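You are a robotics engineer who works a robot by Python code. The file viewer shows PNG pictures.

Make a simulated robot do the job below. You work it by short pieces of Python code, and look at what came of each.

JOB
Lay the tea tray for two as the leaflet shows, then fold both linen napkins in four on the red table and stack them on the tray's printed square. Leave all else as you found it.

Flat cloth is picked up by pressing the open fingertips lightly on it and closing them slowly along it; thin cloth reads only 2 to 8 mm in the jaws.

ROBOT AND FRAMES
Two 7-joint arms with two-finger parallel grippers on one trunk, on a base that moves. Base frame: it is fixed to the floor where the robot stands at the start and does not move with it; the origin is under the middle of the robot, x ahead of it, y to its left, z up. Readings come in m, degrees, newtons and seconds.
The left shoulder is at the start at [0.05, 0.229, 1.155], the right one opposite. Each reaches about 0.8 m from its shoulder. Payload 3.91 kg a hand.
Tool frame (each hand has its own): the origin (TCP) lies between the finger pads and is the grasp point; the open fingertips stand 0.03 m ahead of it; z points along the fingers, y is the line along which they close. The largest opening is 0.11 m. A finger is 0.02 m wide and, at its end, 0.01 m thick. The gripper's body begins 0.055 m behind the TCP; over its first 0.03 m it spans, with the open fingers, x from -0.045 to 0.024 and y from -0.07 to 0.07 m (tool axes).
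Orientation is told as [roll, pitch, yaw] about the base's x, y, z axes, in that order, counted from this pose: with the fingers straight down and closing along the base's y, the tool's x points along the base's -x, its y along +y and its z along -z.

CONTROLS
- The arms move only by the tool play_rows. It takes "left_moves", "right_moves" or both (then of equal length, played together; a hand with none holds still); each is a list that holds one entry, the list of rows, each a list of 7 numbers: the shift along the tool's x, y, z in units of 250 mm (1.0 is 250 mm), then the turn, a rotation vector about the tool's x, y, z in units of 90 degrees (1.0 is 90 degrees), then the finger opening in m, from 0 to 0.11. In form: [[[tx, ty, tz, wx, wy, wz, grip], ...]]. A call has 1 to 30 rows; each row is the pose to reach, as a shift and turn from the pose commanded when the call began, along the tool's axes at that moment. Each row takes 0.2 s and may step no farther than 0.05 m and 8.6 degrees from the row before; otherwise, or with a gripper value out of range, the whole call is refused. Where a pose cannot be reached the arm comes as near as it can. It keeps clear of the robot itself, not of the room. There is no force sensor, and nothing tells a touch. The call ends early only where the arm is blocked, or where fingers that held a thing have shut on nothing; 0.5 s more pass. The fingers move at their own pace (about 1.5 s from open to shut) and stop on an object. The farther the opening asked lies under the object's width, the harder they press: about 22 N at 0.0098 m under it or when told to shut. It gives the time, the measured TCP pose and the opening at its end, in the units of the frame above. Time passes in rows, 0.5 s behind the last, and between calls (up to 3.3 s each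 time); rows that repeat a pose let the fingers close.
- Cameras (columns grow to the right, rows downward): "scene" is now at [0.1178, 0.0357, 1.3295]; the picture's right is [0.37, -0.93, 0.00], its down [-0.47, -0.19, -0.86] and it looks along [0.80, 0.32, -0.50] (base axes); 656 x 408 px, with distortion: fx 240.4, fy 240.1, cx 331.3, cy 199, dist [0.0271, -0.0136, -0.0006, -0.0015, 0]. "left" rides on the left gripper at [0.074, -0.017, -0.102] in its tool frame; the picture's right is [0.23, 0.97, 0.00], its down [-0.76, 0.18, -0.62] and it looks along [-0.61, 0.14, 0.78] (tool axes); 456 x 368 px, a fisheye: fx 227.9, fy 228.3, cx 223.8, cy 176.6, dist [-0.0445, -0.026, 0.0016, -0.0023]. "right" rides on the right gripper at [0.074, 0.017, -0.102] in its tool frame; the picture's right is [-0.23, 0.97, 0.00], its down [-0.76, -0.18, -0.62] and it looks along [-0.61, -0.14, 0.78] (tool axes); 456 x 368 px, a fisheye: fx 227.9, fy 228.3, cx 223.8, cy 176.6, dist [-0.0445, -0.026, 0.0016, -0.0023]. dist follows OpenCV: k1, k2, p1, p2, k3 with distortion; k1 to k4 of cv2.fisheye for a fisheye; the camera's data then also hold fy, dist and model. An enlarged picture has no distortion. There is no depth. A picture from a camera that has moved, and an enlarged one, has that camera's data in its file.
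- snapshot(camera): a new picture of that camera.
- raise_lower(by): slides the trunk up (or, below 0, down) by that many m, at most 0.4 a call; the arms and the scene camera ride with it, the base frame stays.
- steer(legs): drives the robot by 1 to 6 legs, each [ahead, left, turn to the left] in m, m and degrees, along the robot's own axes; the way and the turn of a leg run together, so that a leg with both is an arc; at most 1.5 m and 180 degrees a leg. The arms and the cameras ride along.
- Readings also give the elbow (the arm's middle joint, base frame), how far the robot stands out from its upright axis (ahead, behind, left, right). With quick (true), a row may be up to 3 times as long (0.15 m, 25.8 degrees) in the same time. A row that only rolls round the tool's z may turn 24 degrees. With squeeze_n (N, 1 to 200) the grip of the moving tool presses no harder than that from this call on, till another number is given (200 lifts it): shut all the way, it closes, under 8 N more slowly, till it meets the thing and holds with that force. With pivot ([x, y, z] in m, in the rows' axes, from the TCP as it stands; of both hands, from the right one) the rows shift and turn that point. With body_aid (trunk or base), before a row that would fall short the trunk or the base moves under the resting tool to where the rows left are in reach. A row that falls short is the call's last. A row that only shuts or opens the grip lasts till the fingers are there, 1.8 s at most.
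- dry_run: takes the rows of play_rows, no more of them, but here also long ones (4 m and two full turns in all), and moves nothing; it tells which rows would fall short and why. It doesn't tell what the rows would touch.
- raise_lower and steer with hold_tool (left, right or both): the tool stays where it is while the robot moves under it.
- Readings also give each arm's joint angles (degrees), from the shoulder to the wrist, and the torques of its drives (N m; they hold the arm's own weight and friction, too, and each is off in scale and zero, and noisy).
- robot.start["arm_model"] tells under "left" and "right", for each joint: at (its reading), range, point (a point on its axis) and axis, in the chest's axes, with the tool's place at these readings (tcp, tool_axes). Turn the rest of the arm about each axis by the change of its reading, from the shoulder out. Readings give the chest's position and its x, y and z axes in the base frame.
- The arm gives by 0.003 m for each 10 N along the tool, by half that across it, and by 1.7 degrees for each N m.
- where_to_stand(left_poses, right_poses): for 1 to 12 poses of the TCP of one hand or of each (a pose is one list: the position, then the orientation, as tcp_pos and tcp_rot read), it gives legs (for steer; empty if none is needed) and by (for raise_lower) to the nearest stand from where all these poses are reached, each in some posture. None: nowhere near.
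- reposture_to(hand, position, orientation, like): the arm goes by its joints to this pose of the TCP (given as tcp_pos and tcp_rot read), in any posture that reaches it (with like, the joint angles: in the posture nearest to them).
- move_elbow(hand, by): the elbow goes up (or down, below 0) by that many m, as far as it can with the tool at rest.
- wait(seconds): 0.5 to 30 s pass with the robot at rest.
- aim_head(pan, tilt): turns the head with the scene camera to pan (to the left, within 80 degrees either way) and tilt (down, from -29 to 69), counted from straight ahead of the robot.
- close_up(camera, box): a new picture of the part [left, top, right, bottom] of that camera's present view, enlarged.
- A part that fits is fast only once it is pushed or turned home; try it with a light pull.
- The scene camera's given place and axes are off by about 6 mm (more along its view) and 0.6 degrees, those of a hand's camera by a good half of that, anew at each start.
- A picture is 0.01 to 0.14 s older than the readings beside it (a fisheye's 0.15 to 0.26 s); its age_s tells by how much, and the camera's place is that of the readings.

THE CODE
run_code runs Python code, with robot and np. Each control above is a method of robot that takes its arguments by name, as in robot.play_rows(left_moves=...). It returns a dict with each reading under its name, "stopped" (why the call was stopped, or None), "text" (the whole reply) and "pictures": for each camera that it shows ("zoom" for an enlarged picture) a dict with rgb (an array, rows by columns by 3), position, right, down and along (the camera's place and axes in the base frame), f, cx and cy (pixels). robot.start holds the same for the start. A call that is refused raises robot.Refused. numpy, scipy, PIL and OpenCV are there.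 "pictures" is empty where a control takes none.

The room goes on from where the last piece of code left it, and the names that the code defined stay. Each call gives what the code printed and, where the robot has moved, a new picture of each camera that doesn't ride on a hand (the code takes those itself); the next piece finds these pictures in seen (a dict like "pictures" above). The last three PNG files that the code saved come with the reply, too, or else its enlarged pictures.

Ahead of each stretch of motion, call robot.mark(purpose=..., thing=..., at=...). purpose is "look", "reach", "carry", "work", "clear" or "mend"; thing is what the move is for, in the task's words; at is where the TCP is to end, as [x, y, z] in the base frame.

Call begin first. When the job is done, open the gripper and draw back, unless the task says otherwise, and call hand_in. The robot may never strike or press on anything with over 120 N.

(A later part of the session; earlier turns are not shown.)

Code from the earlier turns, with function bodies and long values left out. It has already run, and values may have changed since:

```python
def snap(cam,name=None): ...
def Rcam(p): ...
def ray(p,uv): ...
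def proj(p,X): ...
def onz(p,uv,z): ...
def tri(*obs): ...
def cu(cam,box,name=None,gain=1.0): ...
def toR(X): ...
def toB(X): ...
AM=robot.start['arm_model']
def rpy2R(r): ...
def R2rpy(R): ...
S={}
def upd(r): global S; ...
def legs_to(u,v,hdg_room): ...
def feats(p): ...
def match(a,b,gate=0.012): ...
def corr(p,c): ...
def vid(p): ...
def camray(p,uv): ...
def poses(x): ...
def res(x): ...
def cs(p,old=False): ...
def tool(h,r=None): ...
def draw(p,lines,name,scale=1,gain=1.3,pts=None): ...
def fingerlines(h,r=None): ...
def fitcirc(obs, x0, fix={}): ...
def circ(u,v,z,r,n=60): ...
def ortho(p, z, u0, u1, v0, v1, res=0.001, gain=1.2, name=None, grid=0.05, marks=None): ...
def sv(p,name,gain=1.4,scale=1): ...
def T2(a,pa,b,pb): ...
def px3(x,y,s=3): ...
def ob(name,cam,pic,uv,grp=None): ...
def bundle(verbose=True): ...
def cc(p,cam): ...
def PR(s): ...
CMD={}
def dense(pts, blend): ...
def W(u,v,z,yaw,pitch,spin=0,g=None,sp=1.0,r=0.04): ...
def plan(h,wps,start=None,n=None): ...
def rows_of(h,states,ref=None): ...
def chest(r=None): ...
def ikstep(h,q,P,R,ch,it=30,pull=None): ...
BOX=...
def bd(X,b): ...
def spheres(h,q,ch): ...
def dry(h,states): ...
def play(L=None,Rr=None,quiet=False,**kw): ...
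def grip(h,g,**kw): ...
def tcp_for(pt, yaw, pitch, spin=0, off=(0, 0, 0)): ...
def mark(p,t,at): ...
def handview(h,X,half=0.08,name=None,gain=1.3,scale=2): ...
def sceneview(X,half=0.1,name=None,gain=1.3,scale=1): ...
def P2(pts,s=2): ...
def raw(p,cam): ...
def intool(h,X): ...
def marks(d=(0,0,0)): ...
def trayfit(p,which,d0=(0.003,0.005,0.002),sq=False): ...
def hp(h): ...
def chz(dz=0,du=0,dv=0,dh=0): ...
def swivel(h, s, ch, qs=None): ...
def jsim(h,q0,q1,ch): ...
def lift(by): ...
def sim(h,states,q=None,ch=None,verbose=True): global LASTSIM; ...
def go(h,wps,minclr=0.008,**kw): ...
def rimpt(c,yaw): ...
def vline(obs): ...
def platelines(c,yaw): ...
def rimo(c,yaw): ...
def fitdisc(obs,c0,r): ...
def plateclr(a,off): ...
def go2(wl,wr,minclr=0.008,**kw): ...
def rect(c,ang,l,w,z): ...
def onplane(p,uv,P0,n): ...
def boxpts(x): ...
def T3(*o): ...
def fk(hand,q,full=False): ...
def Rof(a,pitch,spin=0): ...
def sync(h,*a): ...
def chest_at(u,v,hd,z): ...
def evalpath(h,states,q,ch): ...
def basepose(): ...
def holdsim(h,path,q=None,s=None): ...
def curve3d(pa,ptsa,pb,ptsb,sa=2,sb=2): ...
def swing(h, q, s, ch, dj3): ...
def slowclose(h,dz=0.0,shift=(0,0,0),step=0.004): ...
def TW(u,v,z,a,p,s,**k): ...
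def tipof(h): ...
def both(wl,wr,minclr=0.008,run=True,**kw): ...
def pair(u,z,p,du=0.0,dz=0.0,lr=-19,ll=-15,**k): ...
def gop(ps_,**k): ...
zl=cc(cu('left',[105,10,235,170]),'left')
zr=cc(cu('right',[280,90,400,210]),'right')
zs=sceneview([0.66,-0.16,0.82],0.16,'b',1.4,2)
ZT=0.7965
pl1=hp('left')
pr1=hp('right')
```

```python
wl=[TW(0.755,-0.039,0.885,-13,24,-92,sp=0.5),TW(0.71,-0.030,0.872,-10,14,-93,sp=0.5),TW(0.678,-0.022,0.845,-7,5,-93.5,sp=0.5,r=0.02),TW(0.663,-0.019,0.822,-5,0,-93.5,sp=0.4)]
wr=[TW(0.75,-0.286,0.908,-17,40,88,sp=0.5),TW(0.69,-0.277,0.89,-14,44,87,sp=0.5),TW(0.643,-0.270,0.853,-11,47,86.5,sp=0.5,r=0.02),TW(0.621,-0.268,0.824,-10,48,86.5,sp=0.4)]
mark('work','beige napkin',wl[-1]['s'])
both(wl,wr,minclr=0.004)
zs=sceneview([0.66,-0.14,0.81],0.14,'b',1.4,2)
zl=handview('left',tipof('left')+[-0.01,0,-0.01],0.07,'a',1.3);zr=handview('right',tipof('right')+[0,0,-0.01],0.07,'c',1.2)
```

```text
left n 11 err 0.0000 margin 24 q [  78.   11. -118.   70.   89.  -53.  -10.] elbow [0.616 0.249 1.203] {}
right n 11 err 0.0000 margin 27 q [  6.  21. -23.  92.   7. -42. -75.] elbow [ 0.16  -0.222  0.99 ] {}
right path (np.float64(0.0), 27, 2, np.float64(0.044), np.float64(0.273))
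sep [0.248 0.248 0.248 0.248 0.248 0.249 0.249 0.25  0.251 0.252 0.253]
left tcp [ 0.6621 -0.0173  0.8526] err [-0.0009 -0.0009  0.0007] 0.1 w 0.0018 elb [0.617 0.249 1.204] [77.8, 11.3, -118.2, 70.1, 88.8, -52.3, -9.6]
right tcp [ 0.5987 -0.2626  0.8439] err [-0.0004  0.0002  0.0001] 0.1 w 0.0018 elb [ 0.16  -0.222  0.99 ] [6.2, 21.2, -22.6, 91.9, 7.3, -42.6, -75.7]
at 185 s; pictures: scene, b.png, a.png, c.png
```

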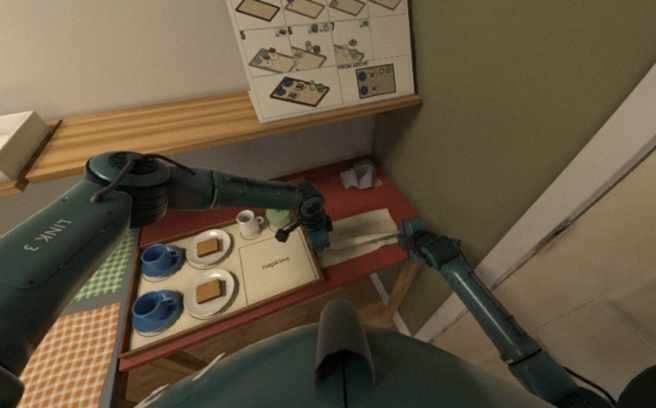

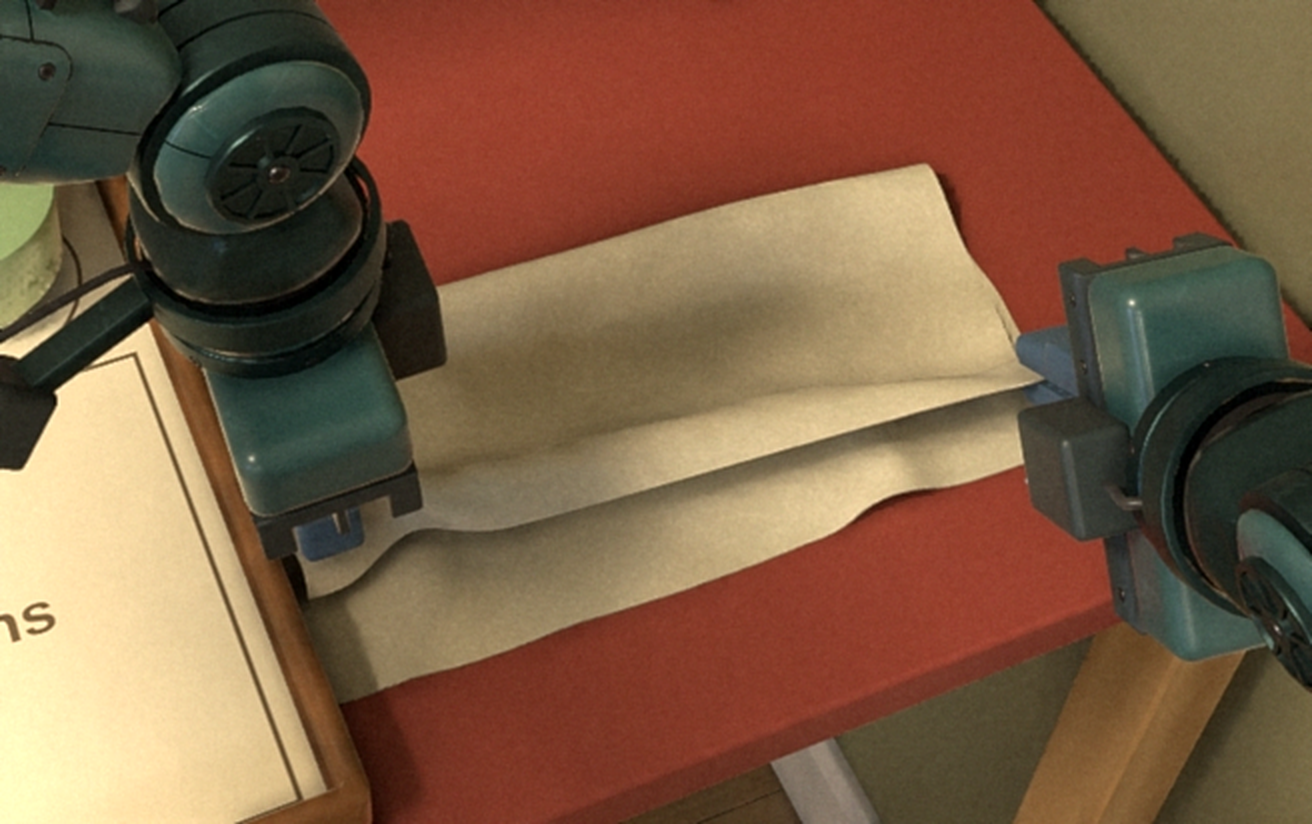

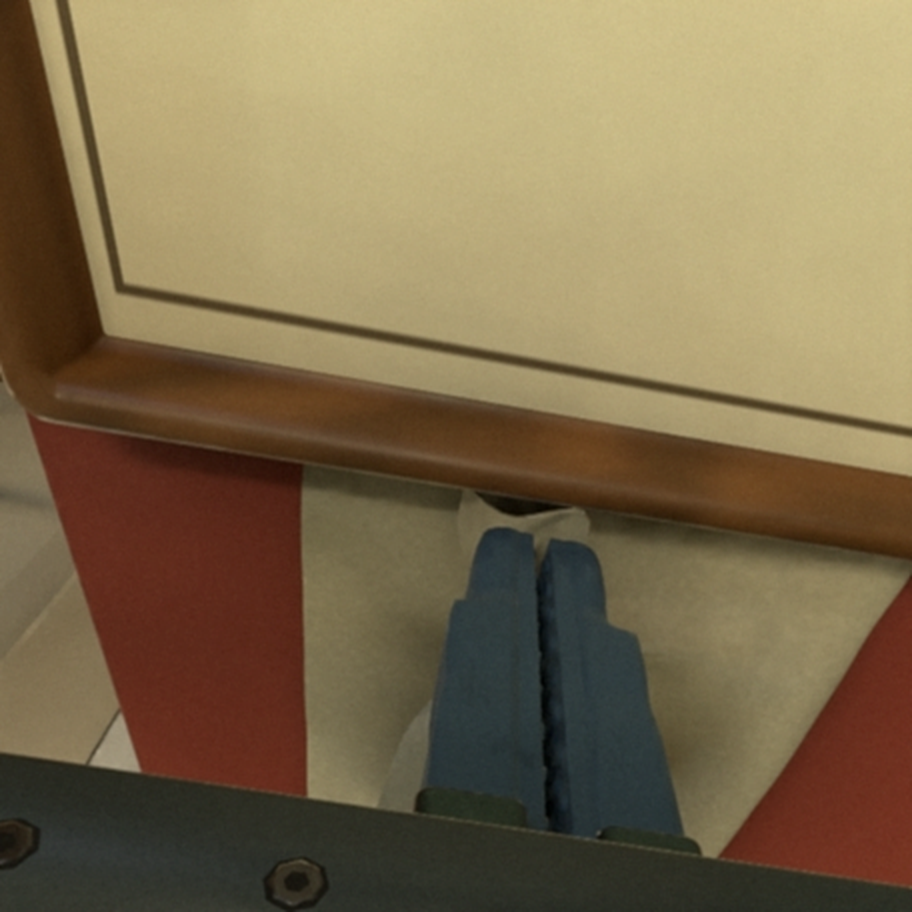

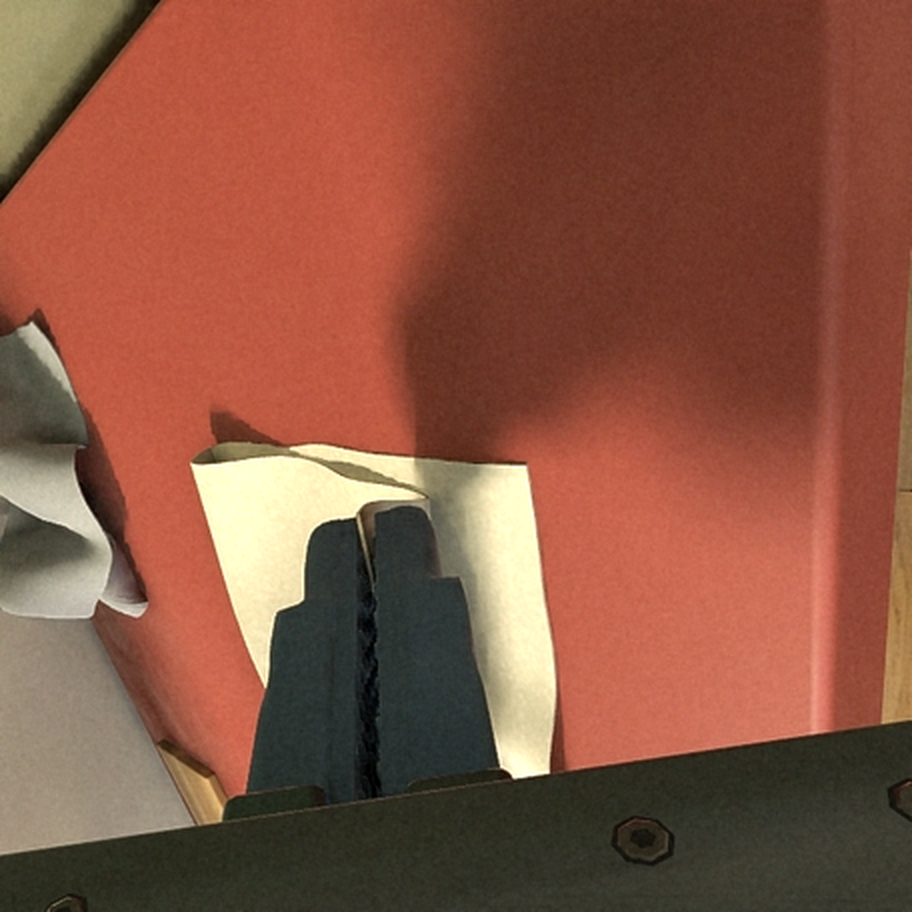

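```python
print('fold',toR(onz(zs,P2([(930,165),(750,200),(600,240),(445,287)]),ZT+0.008)))
print('near',toR(onz(zs,P2([(1020,466),(600,619),(340,704)]),ZT)))
print('R: D',toR(onz(zr,px3(527,463,2),0.795)),'fold',toR(onz(zr,px3(192,463,2),0.802)),T3((zs,(930,165),2),(zr,(192,463),2)))
print('curl',[toR(onz(zr,px3(430,498,2),z_)) for z_ in(0.8,0.805,0.81,0.815)],tipof('right'))
print('L: edge',toR(onz(zl,P2([(303,467),(306,790)]),0.801)),'fold',toR(onz(zl,P2([(908,565),(720,855)]),0.808)),'A',[toR(onz(zl,px3(462,490,2),z_)) for z_ in(0.81,0.82)],tipof('left'))
zr2_=handview('right',tipof('right')+[0.02,0,-0.015],0.035,'c',1.0)
zs2_=sceneview(tipof('right')+[0.0,0.02,-0.01],0.04,'b',1.3,2)
```

```text
fold [[ 0.7267 -0.2877  0.8045]
 [ 0.7375 -0.2163  0.8045]
 [ 0.7416 -0.1562  0.8045]
 [ 0.7433 -0.095   0.8045]]
near [[ 0.6029 -0.2498  0.7965]
 [ 0.605  -0.0922  0.7965]
 [ 0.6093 -0.0039  0.7965]]
R: D [ 0.6048 -0.277   0.795 ] fold [ 0.744  -0.2801  0.802 ] (array([ 0.722 , -0.2835,  0.8115]), 0.0)
curl [array([ 0.6301, -0.2709,  0.8   ]), array([ 0.6241, -0.2731,  0.805 ]), array([ 0.6182, -0.2753,  0.81  ]), array([ 0.6123, -0.2774,  0.815 ])] [ 0.6206 -0.2677  0.8241]
L: edge [[ 0.6121 -0.0152  0.801 ]
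 [ 0.6081 -0.1287  0.801 ]] fold [[ 0.7461 -0.0125  0.808 ]
 [ 0.7471 -0.131   0.808 ]] A [array([ 0.6461, -0.0099,  0.81  ]), array([ 0.6461, -0.0044,  0.82  ])] [ 0.6622 -0.0199  0.8227]
at 185 s; pictures: c.png, b.png
```

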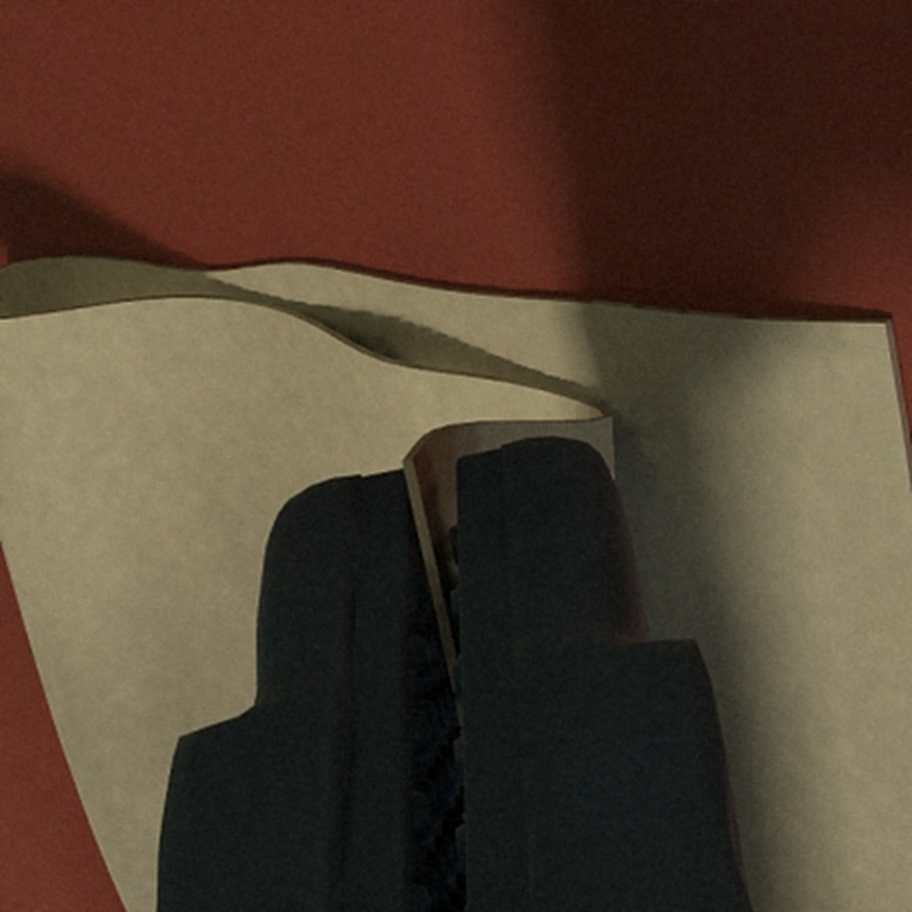

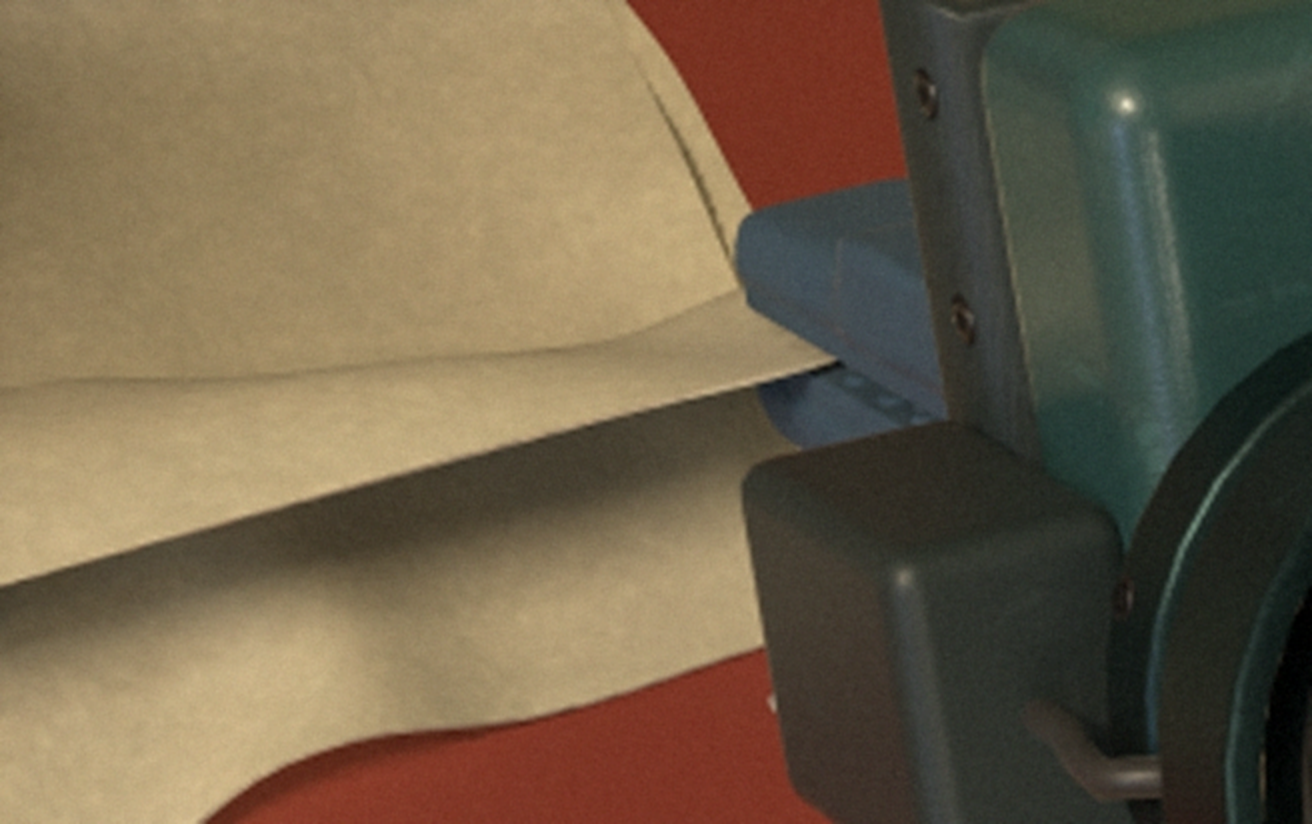

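```python
wl=[TW(0.657,-0.019,0.812,-5,0,-93.5,sp=0.25,r=0.004),TW(0.656,-0.019,0.8035,-5,0,-93.5,sp=0.15)]
wr=[TW(0.611,-0.2675,0.815,-9,52,86.5,sp=0.25,r=0.004),TW(0.608,-0.267,0.808,-8,55,86.5,sp=0.15)]
mark('work','beige napkin',wl[-1]['s'])
both(wl,wr,minclr=-0.02)
zr2_=handview('right',tipof('right')+[0.015,0,-0.005],0.04,'c',1.2)
zl=handview('left',tipof('left')+[-0.01,0,0],0.06,'a',1.3)
zs=sceneview([0.66,-0.14,0.81],0.14,'b',1.4,2)
```

```text
left n 5 err 0.0000 margin 28 q [  76.   10. -119.   68.   88.  -51.   -9.] elbow [0.612 0.245 1.192] {}
right n 5 err 0.0000 margin 45 q [  1.  23. -22.  89.   8. -28. -76.] elbow [ 0.135 -0.219  0.99 ] {}
right path (np.float64(0.0), 45, 2, np.float64(0.038), np.float64(0.272))
sep [0.253 0.253 0.253 0.253 0.253]
left tcp [ 0.6564 -0.0172  0.8355] err [ 0.0004 -0.0008  0.0021] 0.3 w 0.0018 elb [0.613 0.245 1.193] [75.6, 10.4, -118.6, 68.6, 87.3, -51.0, -8.9]
right tcp [ 0.5837 -0.262   0.8256] err [0.0001 0.0008 0.0006] 0.3 w 0.0018 elb [ 0.134 -0.218  0.99 ] [1.3, 22.5, -21.8, 89.5, 7.5, -27.8, -75.1]
at 187 s; pictures: scene, c.png, a.png, b.png
```

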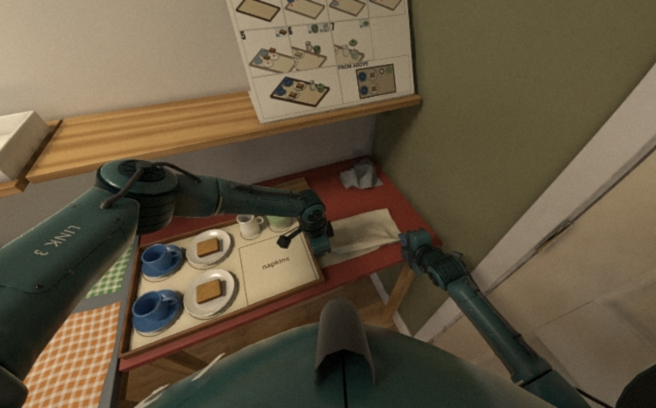

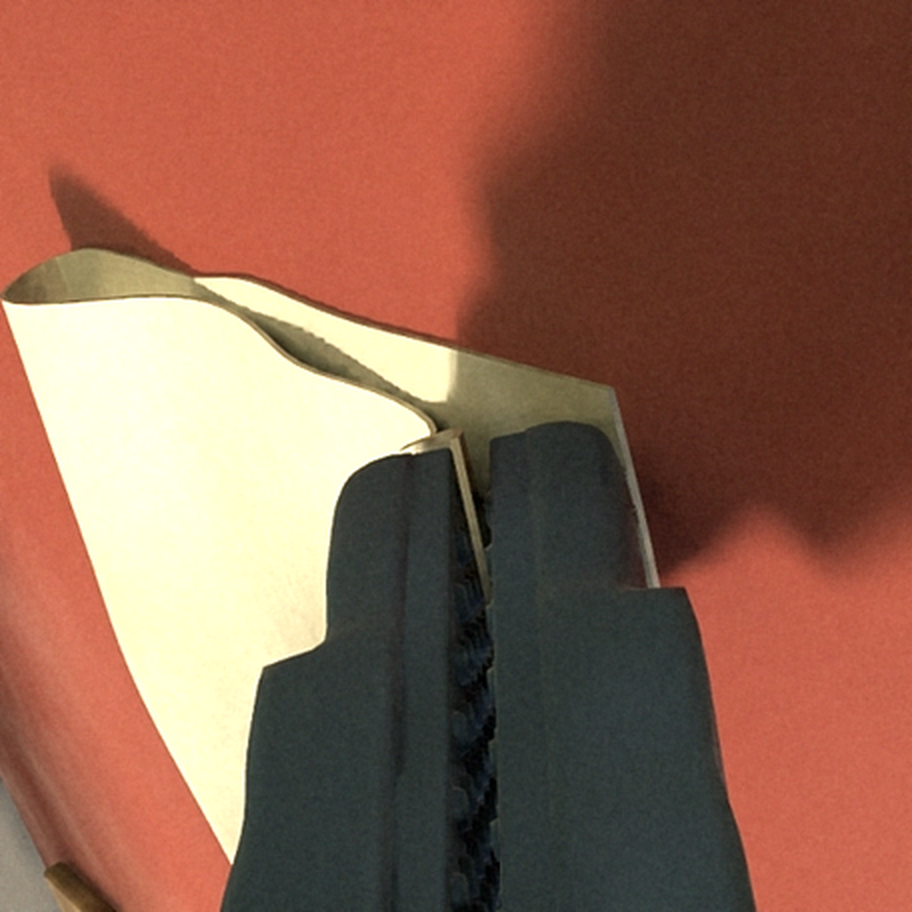

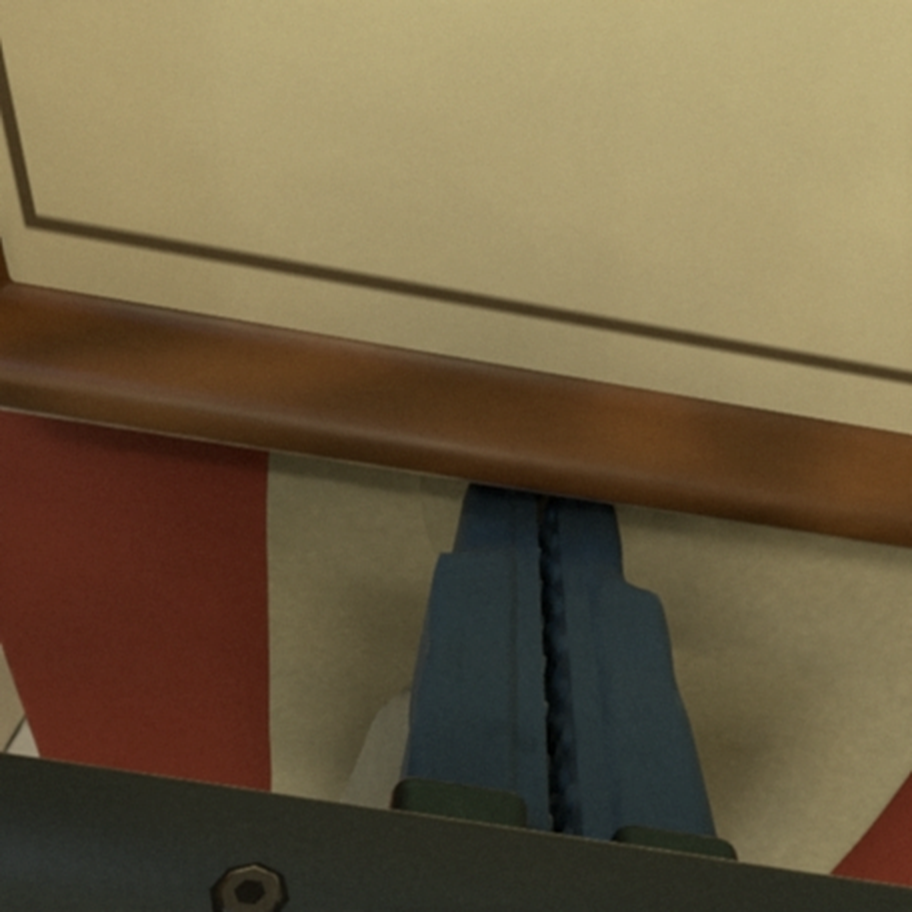

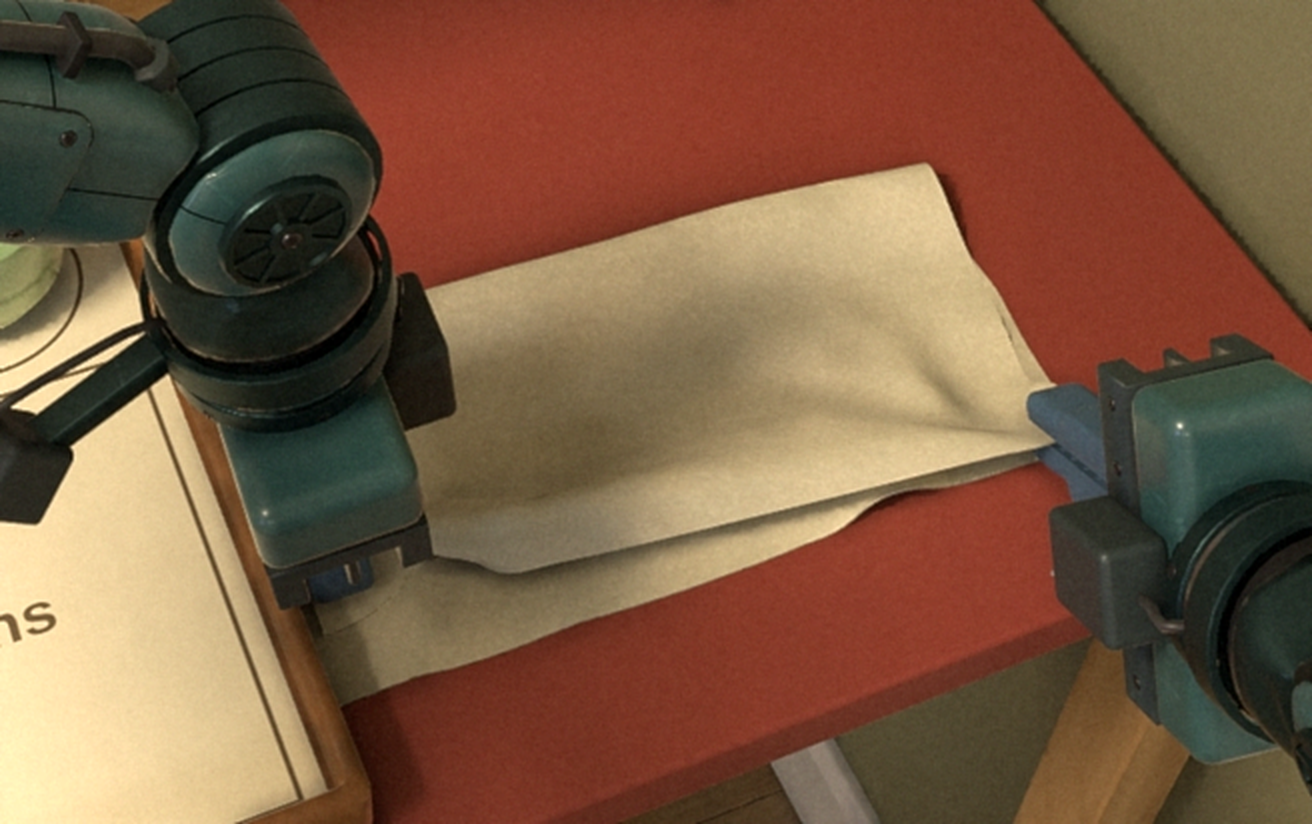

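```python
sl=CMD['left'].copy();sr=CMD['right'].copy();L=[];Rr=[]
for w in(0.012,0.017,0.022,0.027,0.031,0.031):
    x=sl.copy();x[6]=w;x[0]-=(w-0.002)/2;x[2]+=0.0008;L.append(x);y=sr.copy();y[6]=0.013;Rr.append(y)
mark('clear','beige napkin',[0.64,-0.02,0.92])
play(L=L,Rr=Rr)
sl=CMD['left'];tl=tipof('left')
wl=[TW(tl[0],tl[1]-0.001,0.85,-6,0,-93.5,sp=0.5,r=0.02),TW(0.65,0.0,0.93,-15,10,-80)]
wr=[TW(0.583,-0.267,0.818,-8,55,86.5,sp=0.3,r=0.01),TW(0.585,-0.262,0.89,-8,35,65,g=0.03)]
both(wl,wr,minclr=-0.02)
zs=sceneview([0.66,-0.14,0.81],0.14,'b',1.4,2);ortho(zs,ZT+0.003,0.53,0.85,-0.39,0.05,0.0005,name='a')
zl=handview('left',[0.65,-0.06,0.8],0.1,'c',1.3)
```

```text
left tcp [ 0.642  -0.0163  0.8346] err [0.0005 0.0001 0.0004] 0.2 w 0.0312 elb [0.613 0.246 1.194] [75.9, 10.6, -119.2, 71.7, 85.4, -50.8, -5.3]
right tcp [ 0.5848 -0.2626  0.8295] err [0.0012 0.0003 0.0045] 0.6 w 0.0115 elb [ 0.134 -0.22   0.99 ] [1.4, 22.8, -21.8, 90.0, 7.9, -28.1, -75.0]
left n 8 err 0.0001 margin 28 q [  92.   26. -118.  102.   70.  -50.   26.] elbow [0.634 0.323 1.278] {}
right n 8 err 0.0001 margin 37 q [  8.  21. -16. 107.  15. -73. -62.] elbow [ 0.169 -0.224  0.992] {('cam', 'doorframe'): (0.028, 1)}
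right path (np.float64(0.0), 37, 4, np.float64(0.028), np.float64(0.275))
sep [0.251 0.254 0.255 0.258 0.263 0.268 0.271 0.273]
left tcp [0.6447 0.0076 0.9595] err [-0.0003 -0.0002  0.001 ] 0.2 w 0.0312 elb [0.634 0.321 1.281] [92.9, 25.6, -119.1, 102.4, 70.5, -49.7, 26.6]
right tcp [ 0.5674 -0.2575  0.915 ] err [-0.0006  0.0003  0.0007] 0.2 w 0.0297 elb [ 0.169 -0.224  0.989] [8.0, 20.5, -15.9, 108.0, 14.9, -74.0, -62.5]
at 190 s; pictures: scene, b.png, a.png, c.png
```

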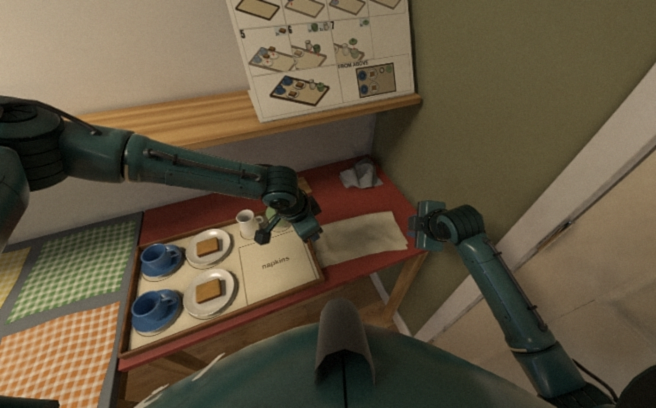

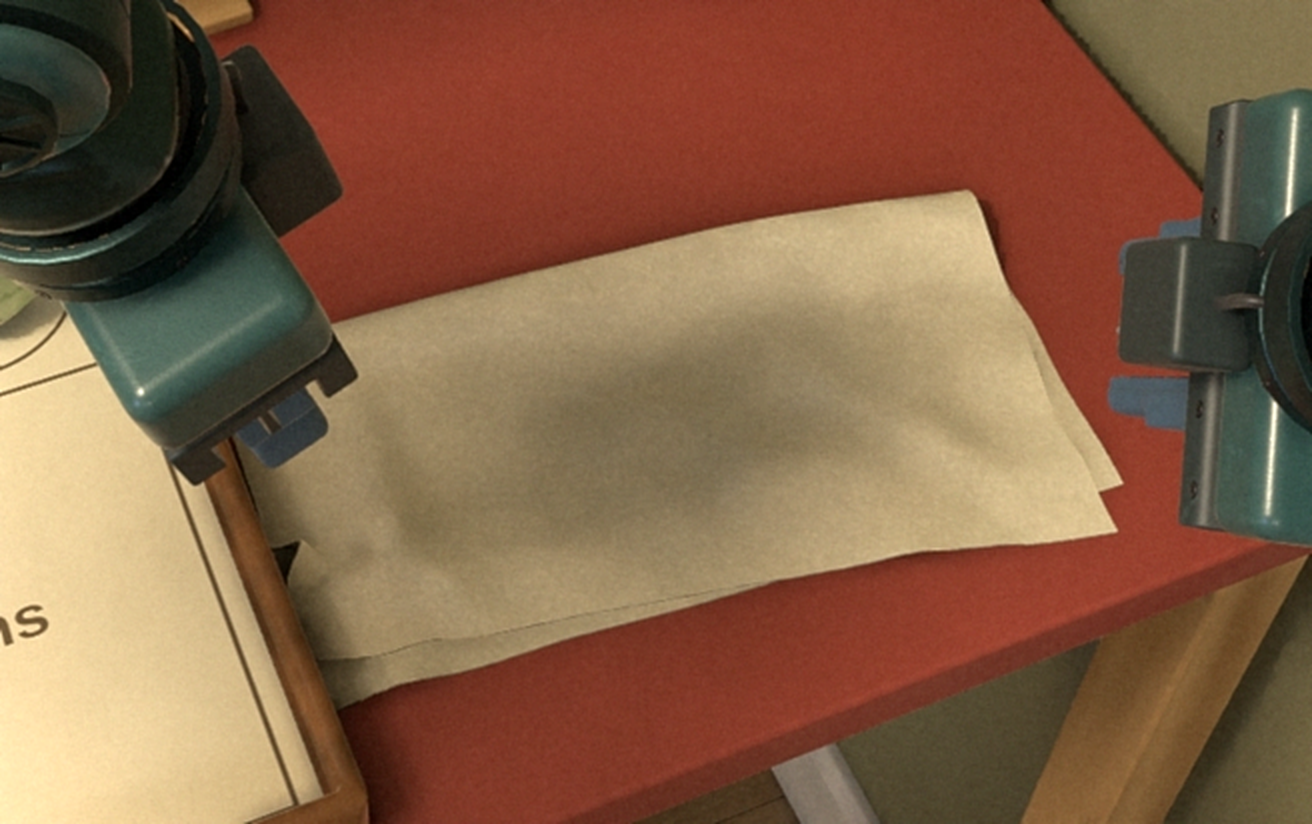

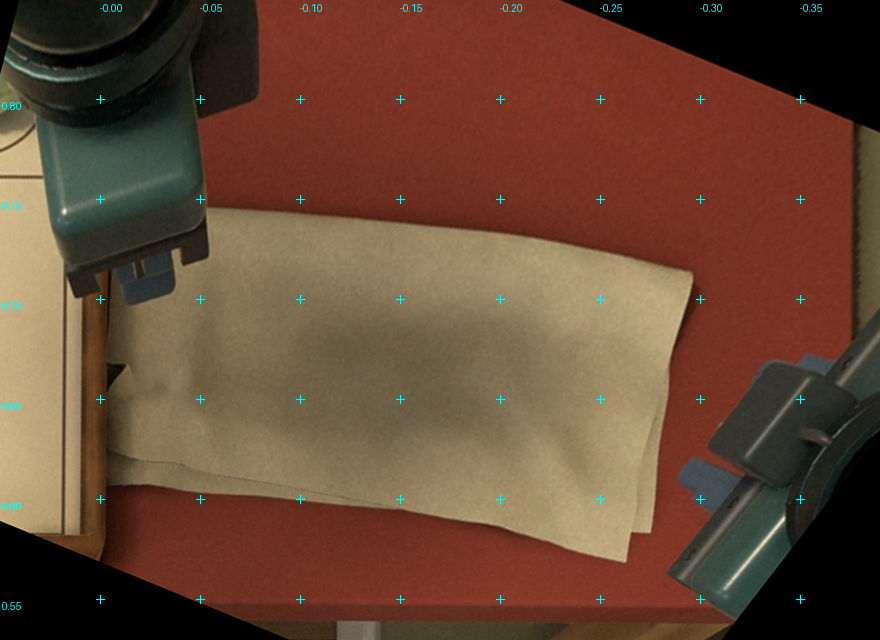

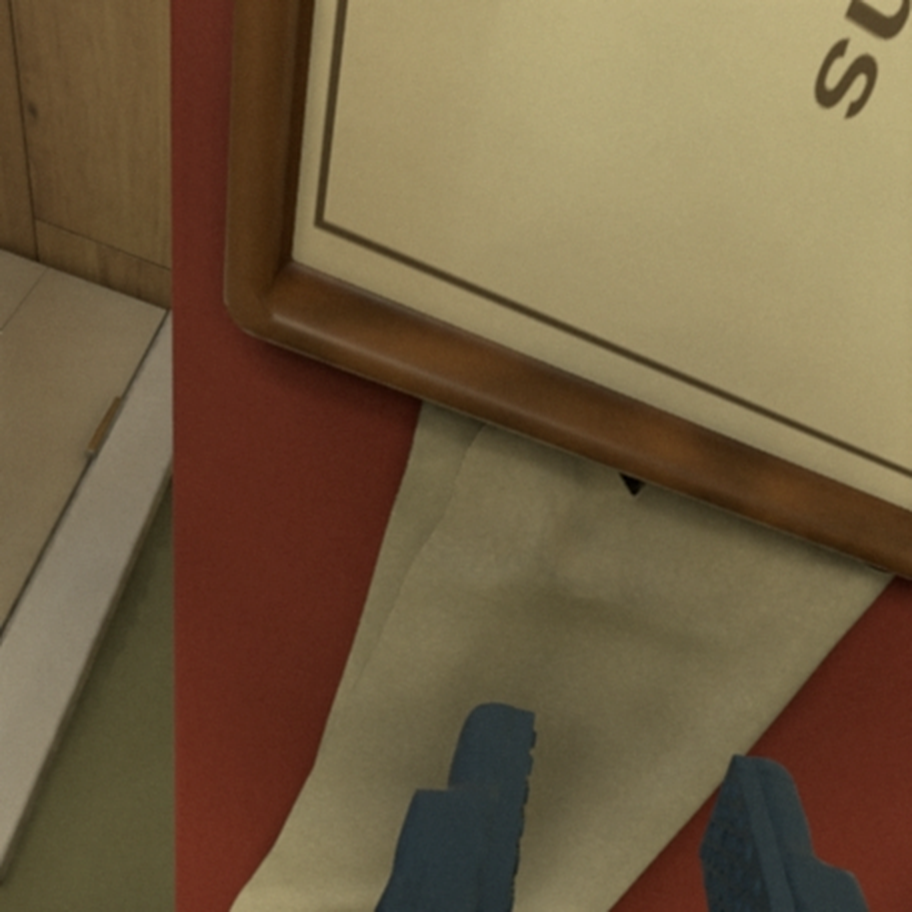

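```python
def stL(u,v,z,a,p=-2,s=-185,**k): return TW(u,v,z,a,p,s,**k)
def stR(u,v,z,a,p=18,s=-5,**k): return TW(u,v,z,a,p,s,**k)
seq=[(-0.142,0.86,0),(-0.142,0.803,0),(-0.19,0.945,-5),(-0.05,0.81,-20),(0.0,0.86,-20),(0.155,0.815,-22),(0.19,0.9,-15)]
Lp2=plan('left',[stL(0.715,v-0.004,z,a) for v,z,a in seq],start=CMD['left'])[::2]
Rp2=plan('right',[stR(0.622,v+0.004,z,a) for v,z,a in seq],start=CMD['right'])[::2]
b0=basepose()
for u in(0.20,0.23,0.26):
  for v in(0.05,0.09):
    for hd in(-15,-25):
      for zc in(1.2,1.278):
        b=[u,v,hd,zc];ch=chest_at(*b);qs={}
        for h in('left','right'):
            q=S[h+'_joint angles']
            for bb in np.linspace(b0,b,6): q,e=ikstep(h,q,*PR(CMD[h]),chest_at(*bb))
            qs[h]=q
        l=evalpath('left',Lp2,qs['left'],ch);r_=evalpath('right',Rp2,qs['right'],ch)
        print(b,np.array(l[:5],float),np.array(r_[:5],float))
```

```text
[0.2, 0.05, -15, 1.2] [0.    7.    2.    0.022 0.281] [0.135 0.    2.    0.036 0.076]
[0.2, 0.05, -15, 1.278] [ 0.013 -3.     4.     0.023  0.244] [0.15  0.    2.    0.05  0.071]
[0.2, 0.05, -25, 1.2] [ 0.    23.     4.     0.022  0.351] [0.216 0.    2.    0.053 0.098]
[0.2, 0.05, -25, 1.278] [ 0.    20.     3.     0.022  0.321] [0.225 0.    2.    0.053 0.082]
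[0.2, 0.09, -15, 1.2] [ 0.023 -1.     4.     0.023  0.251] [0.068 0.    2.    0.053 0.076]
[0.2, 0.09, -15, 1.278] [ 0.036 -4.     4.     0.023  0.238] [0.084 0.    2.    0.053 0.072]
[0.2, 0.09, -25, 1.2] [ 0.    17.     2.     0.022  0.318] [0.163 0.    2.    0.053 0.094]
[0.2, 0.09, -25, 1.278] [ 0.005 -3.     4.     0.022  0.266] [0.168 0.    2.    0.053 0.083]
[0.23, 0.05, -15, 1.2] [ 0.    12.     2.     0.022  0.302] [0.118 0.    2.    0.033 0.053]
[0.23, 0.05, -15, 1.278] [0.    2.    2.    0.022 0.251] [0.134 0.    2.    0.048 0.044]
[0.23, 0.05, -25, 1.2] [ 0.    18.     4.     0.022  0.325] [0.204 0.    2.    0.053 0.072]
[0.23, 0.05, -25, 1.278] [ 0.    17.     3.     0.022  0.325] [0.201 0.    2.    0.053 0.057]
[0.23, 0.09, -15, 1.2] [0.005 0.    2.    0.021 0.25 ] [0.061 0.    2.    0.05  0.049]
[0.23, 0.09, -15, 1.278] [ 0.026 -1.     4.     0.018  0.236] [0.063 0.    2.    0.053 0.059]
[0.23, 0.09, -25, 1.2] [ 0.    20.     2.     0.022  0.327] [0.139 0.    2.    0.053 0.063]
[0.23, 0.09, -25, 1.278] [ 0.    13.     2.     0.022  0.292] [0.143 0.    2.    0.053 0.058]
[0.26, 0.05, -15, 1.2] [ 0.    14.     2.     0.022  0.295] [0.115 0.    2.    0.03  0.034]
[0.26, 0.05, -15, 1.278] [0.    8.    2.    0.022 0.279] [0.117 0.    2.    0.047 0.035]
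[0.26, 0.05, -25, 1.2] [ 0.    13.     4.     0.022  0.295] [0.178 0.    2.    0.051 0.044]
[0.26, 0.05, -25, 1.278] [0.    5.    3.    0.022 0.295] [0.193 0.    2.    0.053 0.034]
[0.26, 0.09, -15, 1.2] [0.    3.    2.    0.022 0.273] [0.053 0.    2.    0.048 0.032]
[0.26, 0.09, -15, 1.278] [0.015 0.    2.    0.021 0.235] [0.04  0.    2.    0.053 0.034]
[0.26, 0.09, -25, 1.2] [ 0.    18.     4.     0.022  0.297] [0.115 0.    2.    0.053 0.041]
[0.26, 0.09, -25, 1.278] [ 0.    10.     3.     0.022  0.297] [0.118 0.    2.    0.053 0.041]
at 190 s; pictures: none, as the robot has not moved
```

```python
iw=int(np.argmin(np.abs(Rp2[:,1]+0.05)+np.abs(Rp2[:,2]-0.84)));print(iw,len(Rp2))
for b in([0.20,0.09,-22,1.2],[0.21,0.08,-20,1.22],[0.22,0.07,-20,1.24],[0.23,0.09,-22,1.22],[0.21,0.06,-20,1.26]):
    ch=chest_at(*b);qs={}
    for h in('left','right'):
        q=S[h+'_joint angles']
        for bb in np.linspace(b0,b,6): q,e=ikstep(h,q,*PR(CMD[h]),chest_at(*bb))
        qs[h]=q
    l=evalpath('left',Lp2,qs['left'],ch);print(b,'L',np.array(l[:5],float),'R elbow at start',spheres('right',qs['right'],ch)[0][1].round(3))
    r1_=evalpath('right',Rp2[:iw+1],qs['right'],ch)
    for dj in(-20,-35):
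        q=swing('right',r1_[5],Rp2[iw],ch,dj);r2_=evalpath('right',Rp2[iw:],q,ch);print('    ',np.array(r1_[:5],float),dj,spheres('right',q,ch)[0][1].round(3),np.array(r2_[:5],float))
```

```text
8 13
[0.2, 0.09, -22, 1.2] L [ 0.    10.     2.     0.022  0.291] R elbow at start [ 0.203 -0.257  0.915]
     [0.    1.    2.    0.053 0.091] -20 [ 0.326 -0.158  0.938] [0.134 0.    2.    0.146 0.164]
     [0.    1.    2.    0.053 0.091] -35 [ 0.363 -0.211  0.975] [0.135 0.    2.    0.093 0.216]
[0.21, 0.08, -20, 1.22] L [0.    8.    2.    0.022 0.284] R elbow at start [ 0.195 -0.263  0.93 ]
     [0.    1.    2.    0.053 0.076] -20 [ 0.324 -0.16   0.946] [0.131 0.    2.    0.144 0.15 ]
     [0.    1.    2.    0.053 0.076] -35 [ 0.365 -0.213  0.979] [0.127 0.    2.    0.091 0.204]
[0.22, 0.07, -20, 1.24] L [ 0.    12.     2.     0.022  0.294] R elbow at start [ 0.187 -0.264  0.946]
     [0.    0.    2.    0.053 0.058] -20 [ 0.319 -0.157  0.958] [0.145 0.    2.    0.147 0.13 ]
     [0.    0.    2.    0.053 0.058] -35 [ 0.361 -0.211  0.986] [0.139 0.    2.    0.093 0.191]
[0.23, 0.09, -22, 1.22] L [ 0.    13.     2.     0.022  0.302] R elbow at start [ 0.194 -0.255  0.931]
     [0.    2.    6.    0.053 0.072] -20 [ 0.327 -0.161  0.941] [0.115 0.    2.    0.143 0.149]
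     [0.    2.    6.    0.053 0.072] -35 [ 0.369 -0.216  0.977] [0.106 0.    2.    0.088 0.185]
[0.21, 0.06, -20, 1.26] L [ 0.    10.     2.     0.022  0.285] R elbow at start [ 0.18  -0.264  0.963]
     [0.    1.    2.    0.053 0.07 ] -20 [ 0.316 -0.161  0.982] [0.159 0.    2.    0.143 0.129]
     [0.    1.    2.    0.053 0.07 ] -35 [ 0.356 -0.209  1.008] [0.151 0.    2.    0.095 0.185]
at 190 s; pictures: none, as the robot has not moved
```

```python
seqA=[(-0.142,0.86,0),(-0.142,0.803,0),(-0.19,0.945,-5),(-0.05,0.81,-20)];seqB=[(0.0,0.86,-20),(0.155,0.815,-22),(0.19,0.9,-15)]
LA=plan('left',[stL(0.715,v-0.004,z,a) for v,z,a in seqA],start=CMD['left']);RA=plan('right',[stR(0.622,v+0.004,z,a) for v,z,a in seqA],start=CMD['right'])
LB=plan('left',[stL(0.715,v-0.004,z,a) for v,z,a in seqB],start=LA[-1]);RB=plan('right',[stR(0.622,v+0.004,z,a) for v,z,a in seqB],start=RA[-1])
for F in([0.22,0.08,-21,1.23],[0.22,0.08,-23,1.25]):
  for G in([0.275,0.165,0],[0.28,0.14,-2],[0.27,0.13,-6]):
    G=G+[F[3]];out=[]
    for h,A_,B_ in(('left',LA,LB),('right',RA,RB)):
        q=S[h+'_joint angles']
        for bb in np.linspace(b0,F,6): q,e=ikstep(h,q,*PR(CMD[h]),chest_at(*bb))
        if h=='right': q=swing(h,q,CMD[h],chest_at(*F),-8)
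        r1_=evalpath(h,A_,q,chest_at(*F));q=r1_[5];em=0
        for bb in np.linspace(F,G,8): q,e=ikstep(h,q,*PR(A_[-1]),chest_at(*bb));em=max(e,em)
        r2_=evalpath(h,B_,q,chest_at(*G));print(F,G,h,np.array(r1_[:5],float),round(em,3),q.round(0),np.array(r2_[:5],float))
```

```text
[0.22, 0.08, -21, 1.23] [0.275, 0.165, 0, 1.23] left [ 0.    12.     2.     0.019  0.301] 0.0 [  70.  -21. -109.   41.   99.  -52. -125.] [0.    5.    2.    0.023 0.267]
[0.22, 0.08, -21, 1.23] [0.275, 0.165, 0, 1.23] right [0.    2.    6.    0.014 0.107] 0.0 [  -8.    8.  -24.  121.  -23. -102.   27.] [0.009 0.    2.    0.19  0.049]
[0.22, 0.08, -21, 1.23] [0.28, 0.14, -2, 1.23] left [ 0.    12.     2.     0.019  0.301] 0.0 [  73.  -11. -111.   55.   96.  -49. -118.] [ 0.    14.     2.     0.023  0.3  ]
[0.22, 0.08, -21, 1.23] [0.28, 0.14, -2, 1.23] right [0.    2.    6.    0.014 0.107] 0.0 [  -7.    5.  -29.  118.  -26. -103.   28.] [0.016 0.    2.    0.191 0.057]
[0.22, 0.08, -21, 1.23] [0.27, 0.13, -6, 1.23] left [ 0.    12.     2.     0.019  0.301] 0.0 [  75.   -4. -111.   61.   95.  -47. -115.] [ 0.    21.     2.     0.023  0.324]
[0.22, 0.08, -21, 1.23] [0.27, 0.13, -6, 1.23] right [0.    2.    6.    0.014 0.107] 0.0 [  -2.    1.  -33.  113.  -27. -102.   27.] [0.019 0.    2.    0.19  0.07 ]
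[0.22, 0.08, -23, 1.25] [0.275, 0.165, 0, 1.25] left [ 0.    15.     2.     0.019  0.306] 0.0 [  67.  -23. -110.   36.  100.  -51. -129.] [0.    3.    2.    0.023 0.257]
[0.22, 0.08, -23, 1.25] [0.275, 0.165, 0, 1.25] right [0.    6.    2.    0.025 0.095] 0.0 [-10.   6. -23. 118. -24. -97.  27.] [0.    0.    2.    0.189 0.047]
[0.22, 0.08, -23, 1.25] [0.28, 0.14, -2, 1.25] left [ 0.    15.     2.     0.019  0.306] 0.0 [  71.  -13. -112.   51.   97.  -47. -120.] [ 0.    12.     2.     0.023  0.293]
[0.22, 0.08, -23, 1.25] [0.28, 0.14, -2, 1.25] right [0.    6.    2.    0.025 0.095] 0.0 [ -8.   3. -28. 115. -27. -98.  28.] [0.003 0.    6.    0.189 0.048]
[0.22, 0.08, -23, 1.25] [0.27, 0.13, -6, 1.25] left [ 0.    15.     2.     0.019  0.306] 0.0 [  73.   -6. -112.   57.   96.  -45. -117.] [ 0.    19.     2.     0.023  0.318]
[0.22, 0.08, -23, 1.25] [0.27, 0.13, -6, 1.25] right [0.    6.    2.    0.025 0.095] 0.0 [ -4.  -0. -31. 110. -28. -98.  27.] [0.006 0.    2.    0.189 0.061]
at 190 s; pictures: none, as the robot has not moved
```

```python
import inspect
print(BOX)
print(AM['left']['range'],AM['right']['range'])
p=cc(robot.snapshot(camera='scene')['pictures']['scene'],'scene');sv(p,'scene',1.2,2)
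z=sceneview([0.75,-0.1,0.8],0.25,'z1',1.2,1)
ortho(z,0.798,0.5,1.08,-0.42,0.25,0.0008,name='o1')
```

```text
{'shelf': ([0.805, -0.4, 1.108], [1.06, 1.5, 1.137]), 'back': ([1.05, -1, 0], [1.2, 2, 2.5]), 'wall': ([-1, -0.6, 0], [1.2, -0.395, 2.5]), 'table': ([0.545, -0.38, 0.76], [1.05, 1.5, 0.797]), 'dish': ([0.815, 0.485, 1.137], [1.03, 0.85, 1.19]), 'leaflet': ([0.83, -0.37, 1.137], [1.0, 0.048, 1.47]), 'doorframe': ([0.3, -0.6, 0], [0.43, -0.38, 2.5]), 'ltable': ([0.45, 0.48, 0.75], [1.05, 1.5, 0.8])}
[[-66.0, 170.0], [-23.0, 147.0], [-147.0, 147.0], [2.0, 144.0], [-164.0, 164.0], [-115.0, 115.0], [-172.0, 172.0]] [[-66.0, 170.0], [-23.0, 147.0], [-147.0, 147.0], [2.0, 144.0], [-164.0, 164.0], [-115.0, 115.0], [-172.0, 172.0]]
at 190 s; pictures: scene.png, z1.png, o1.png
```

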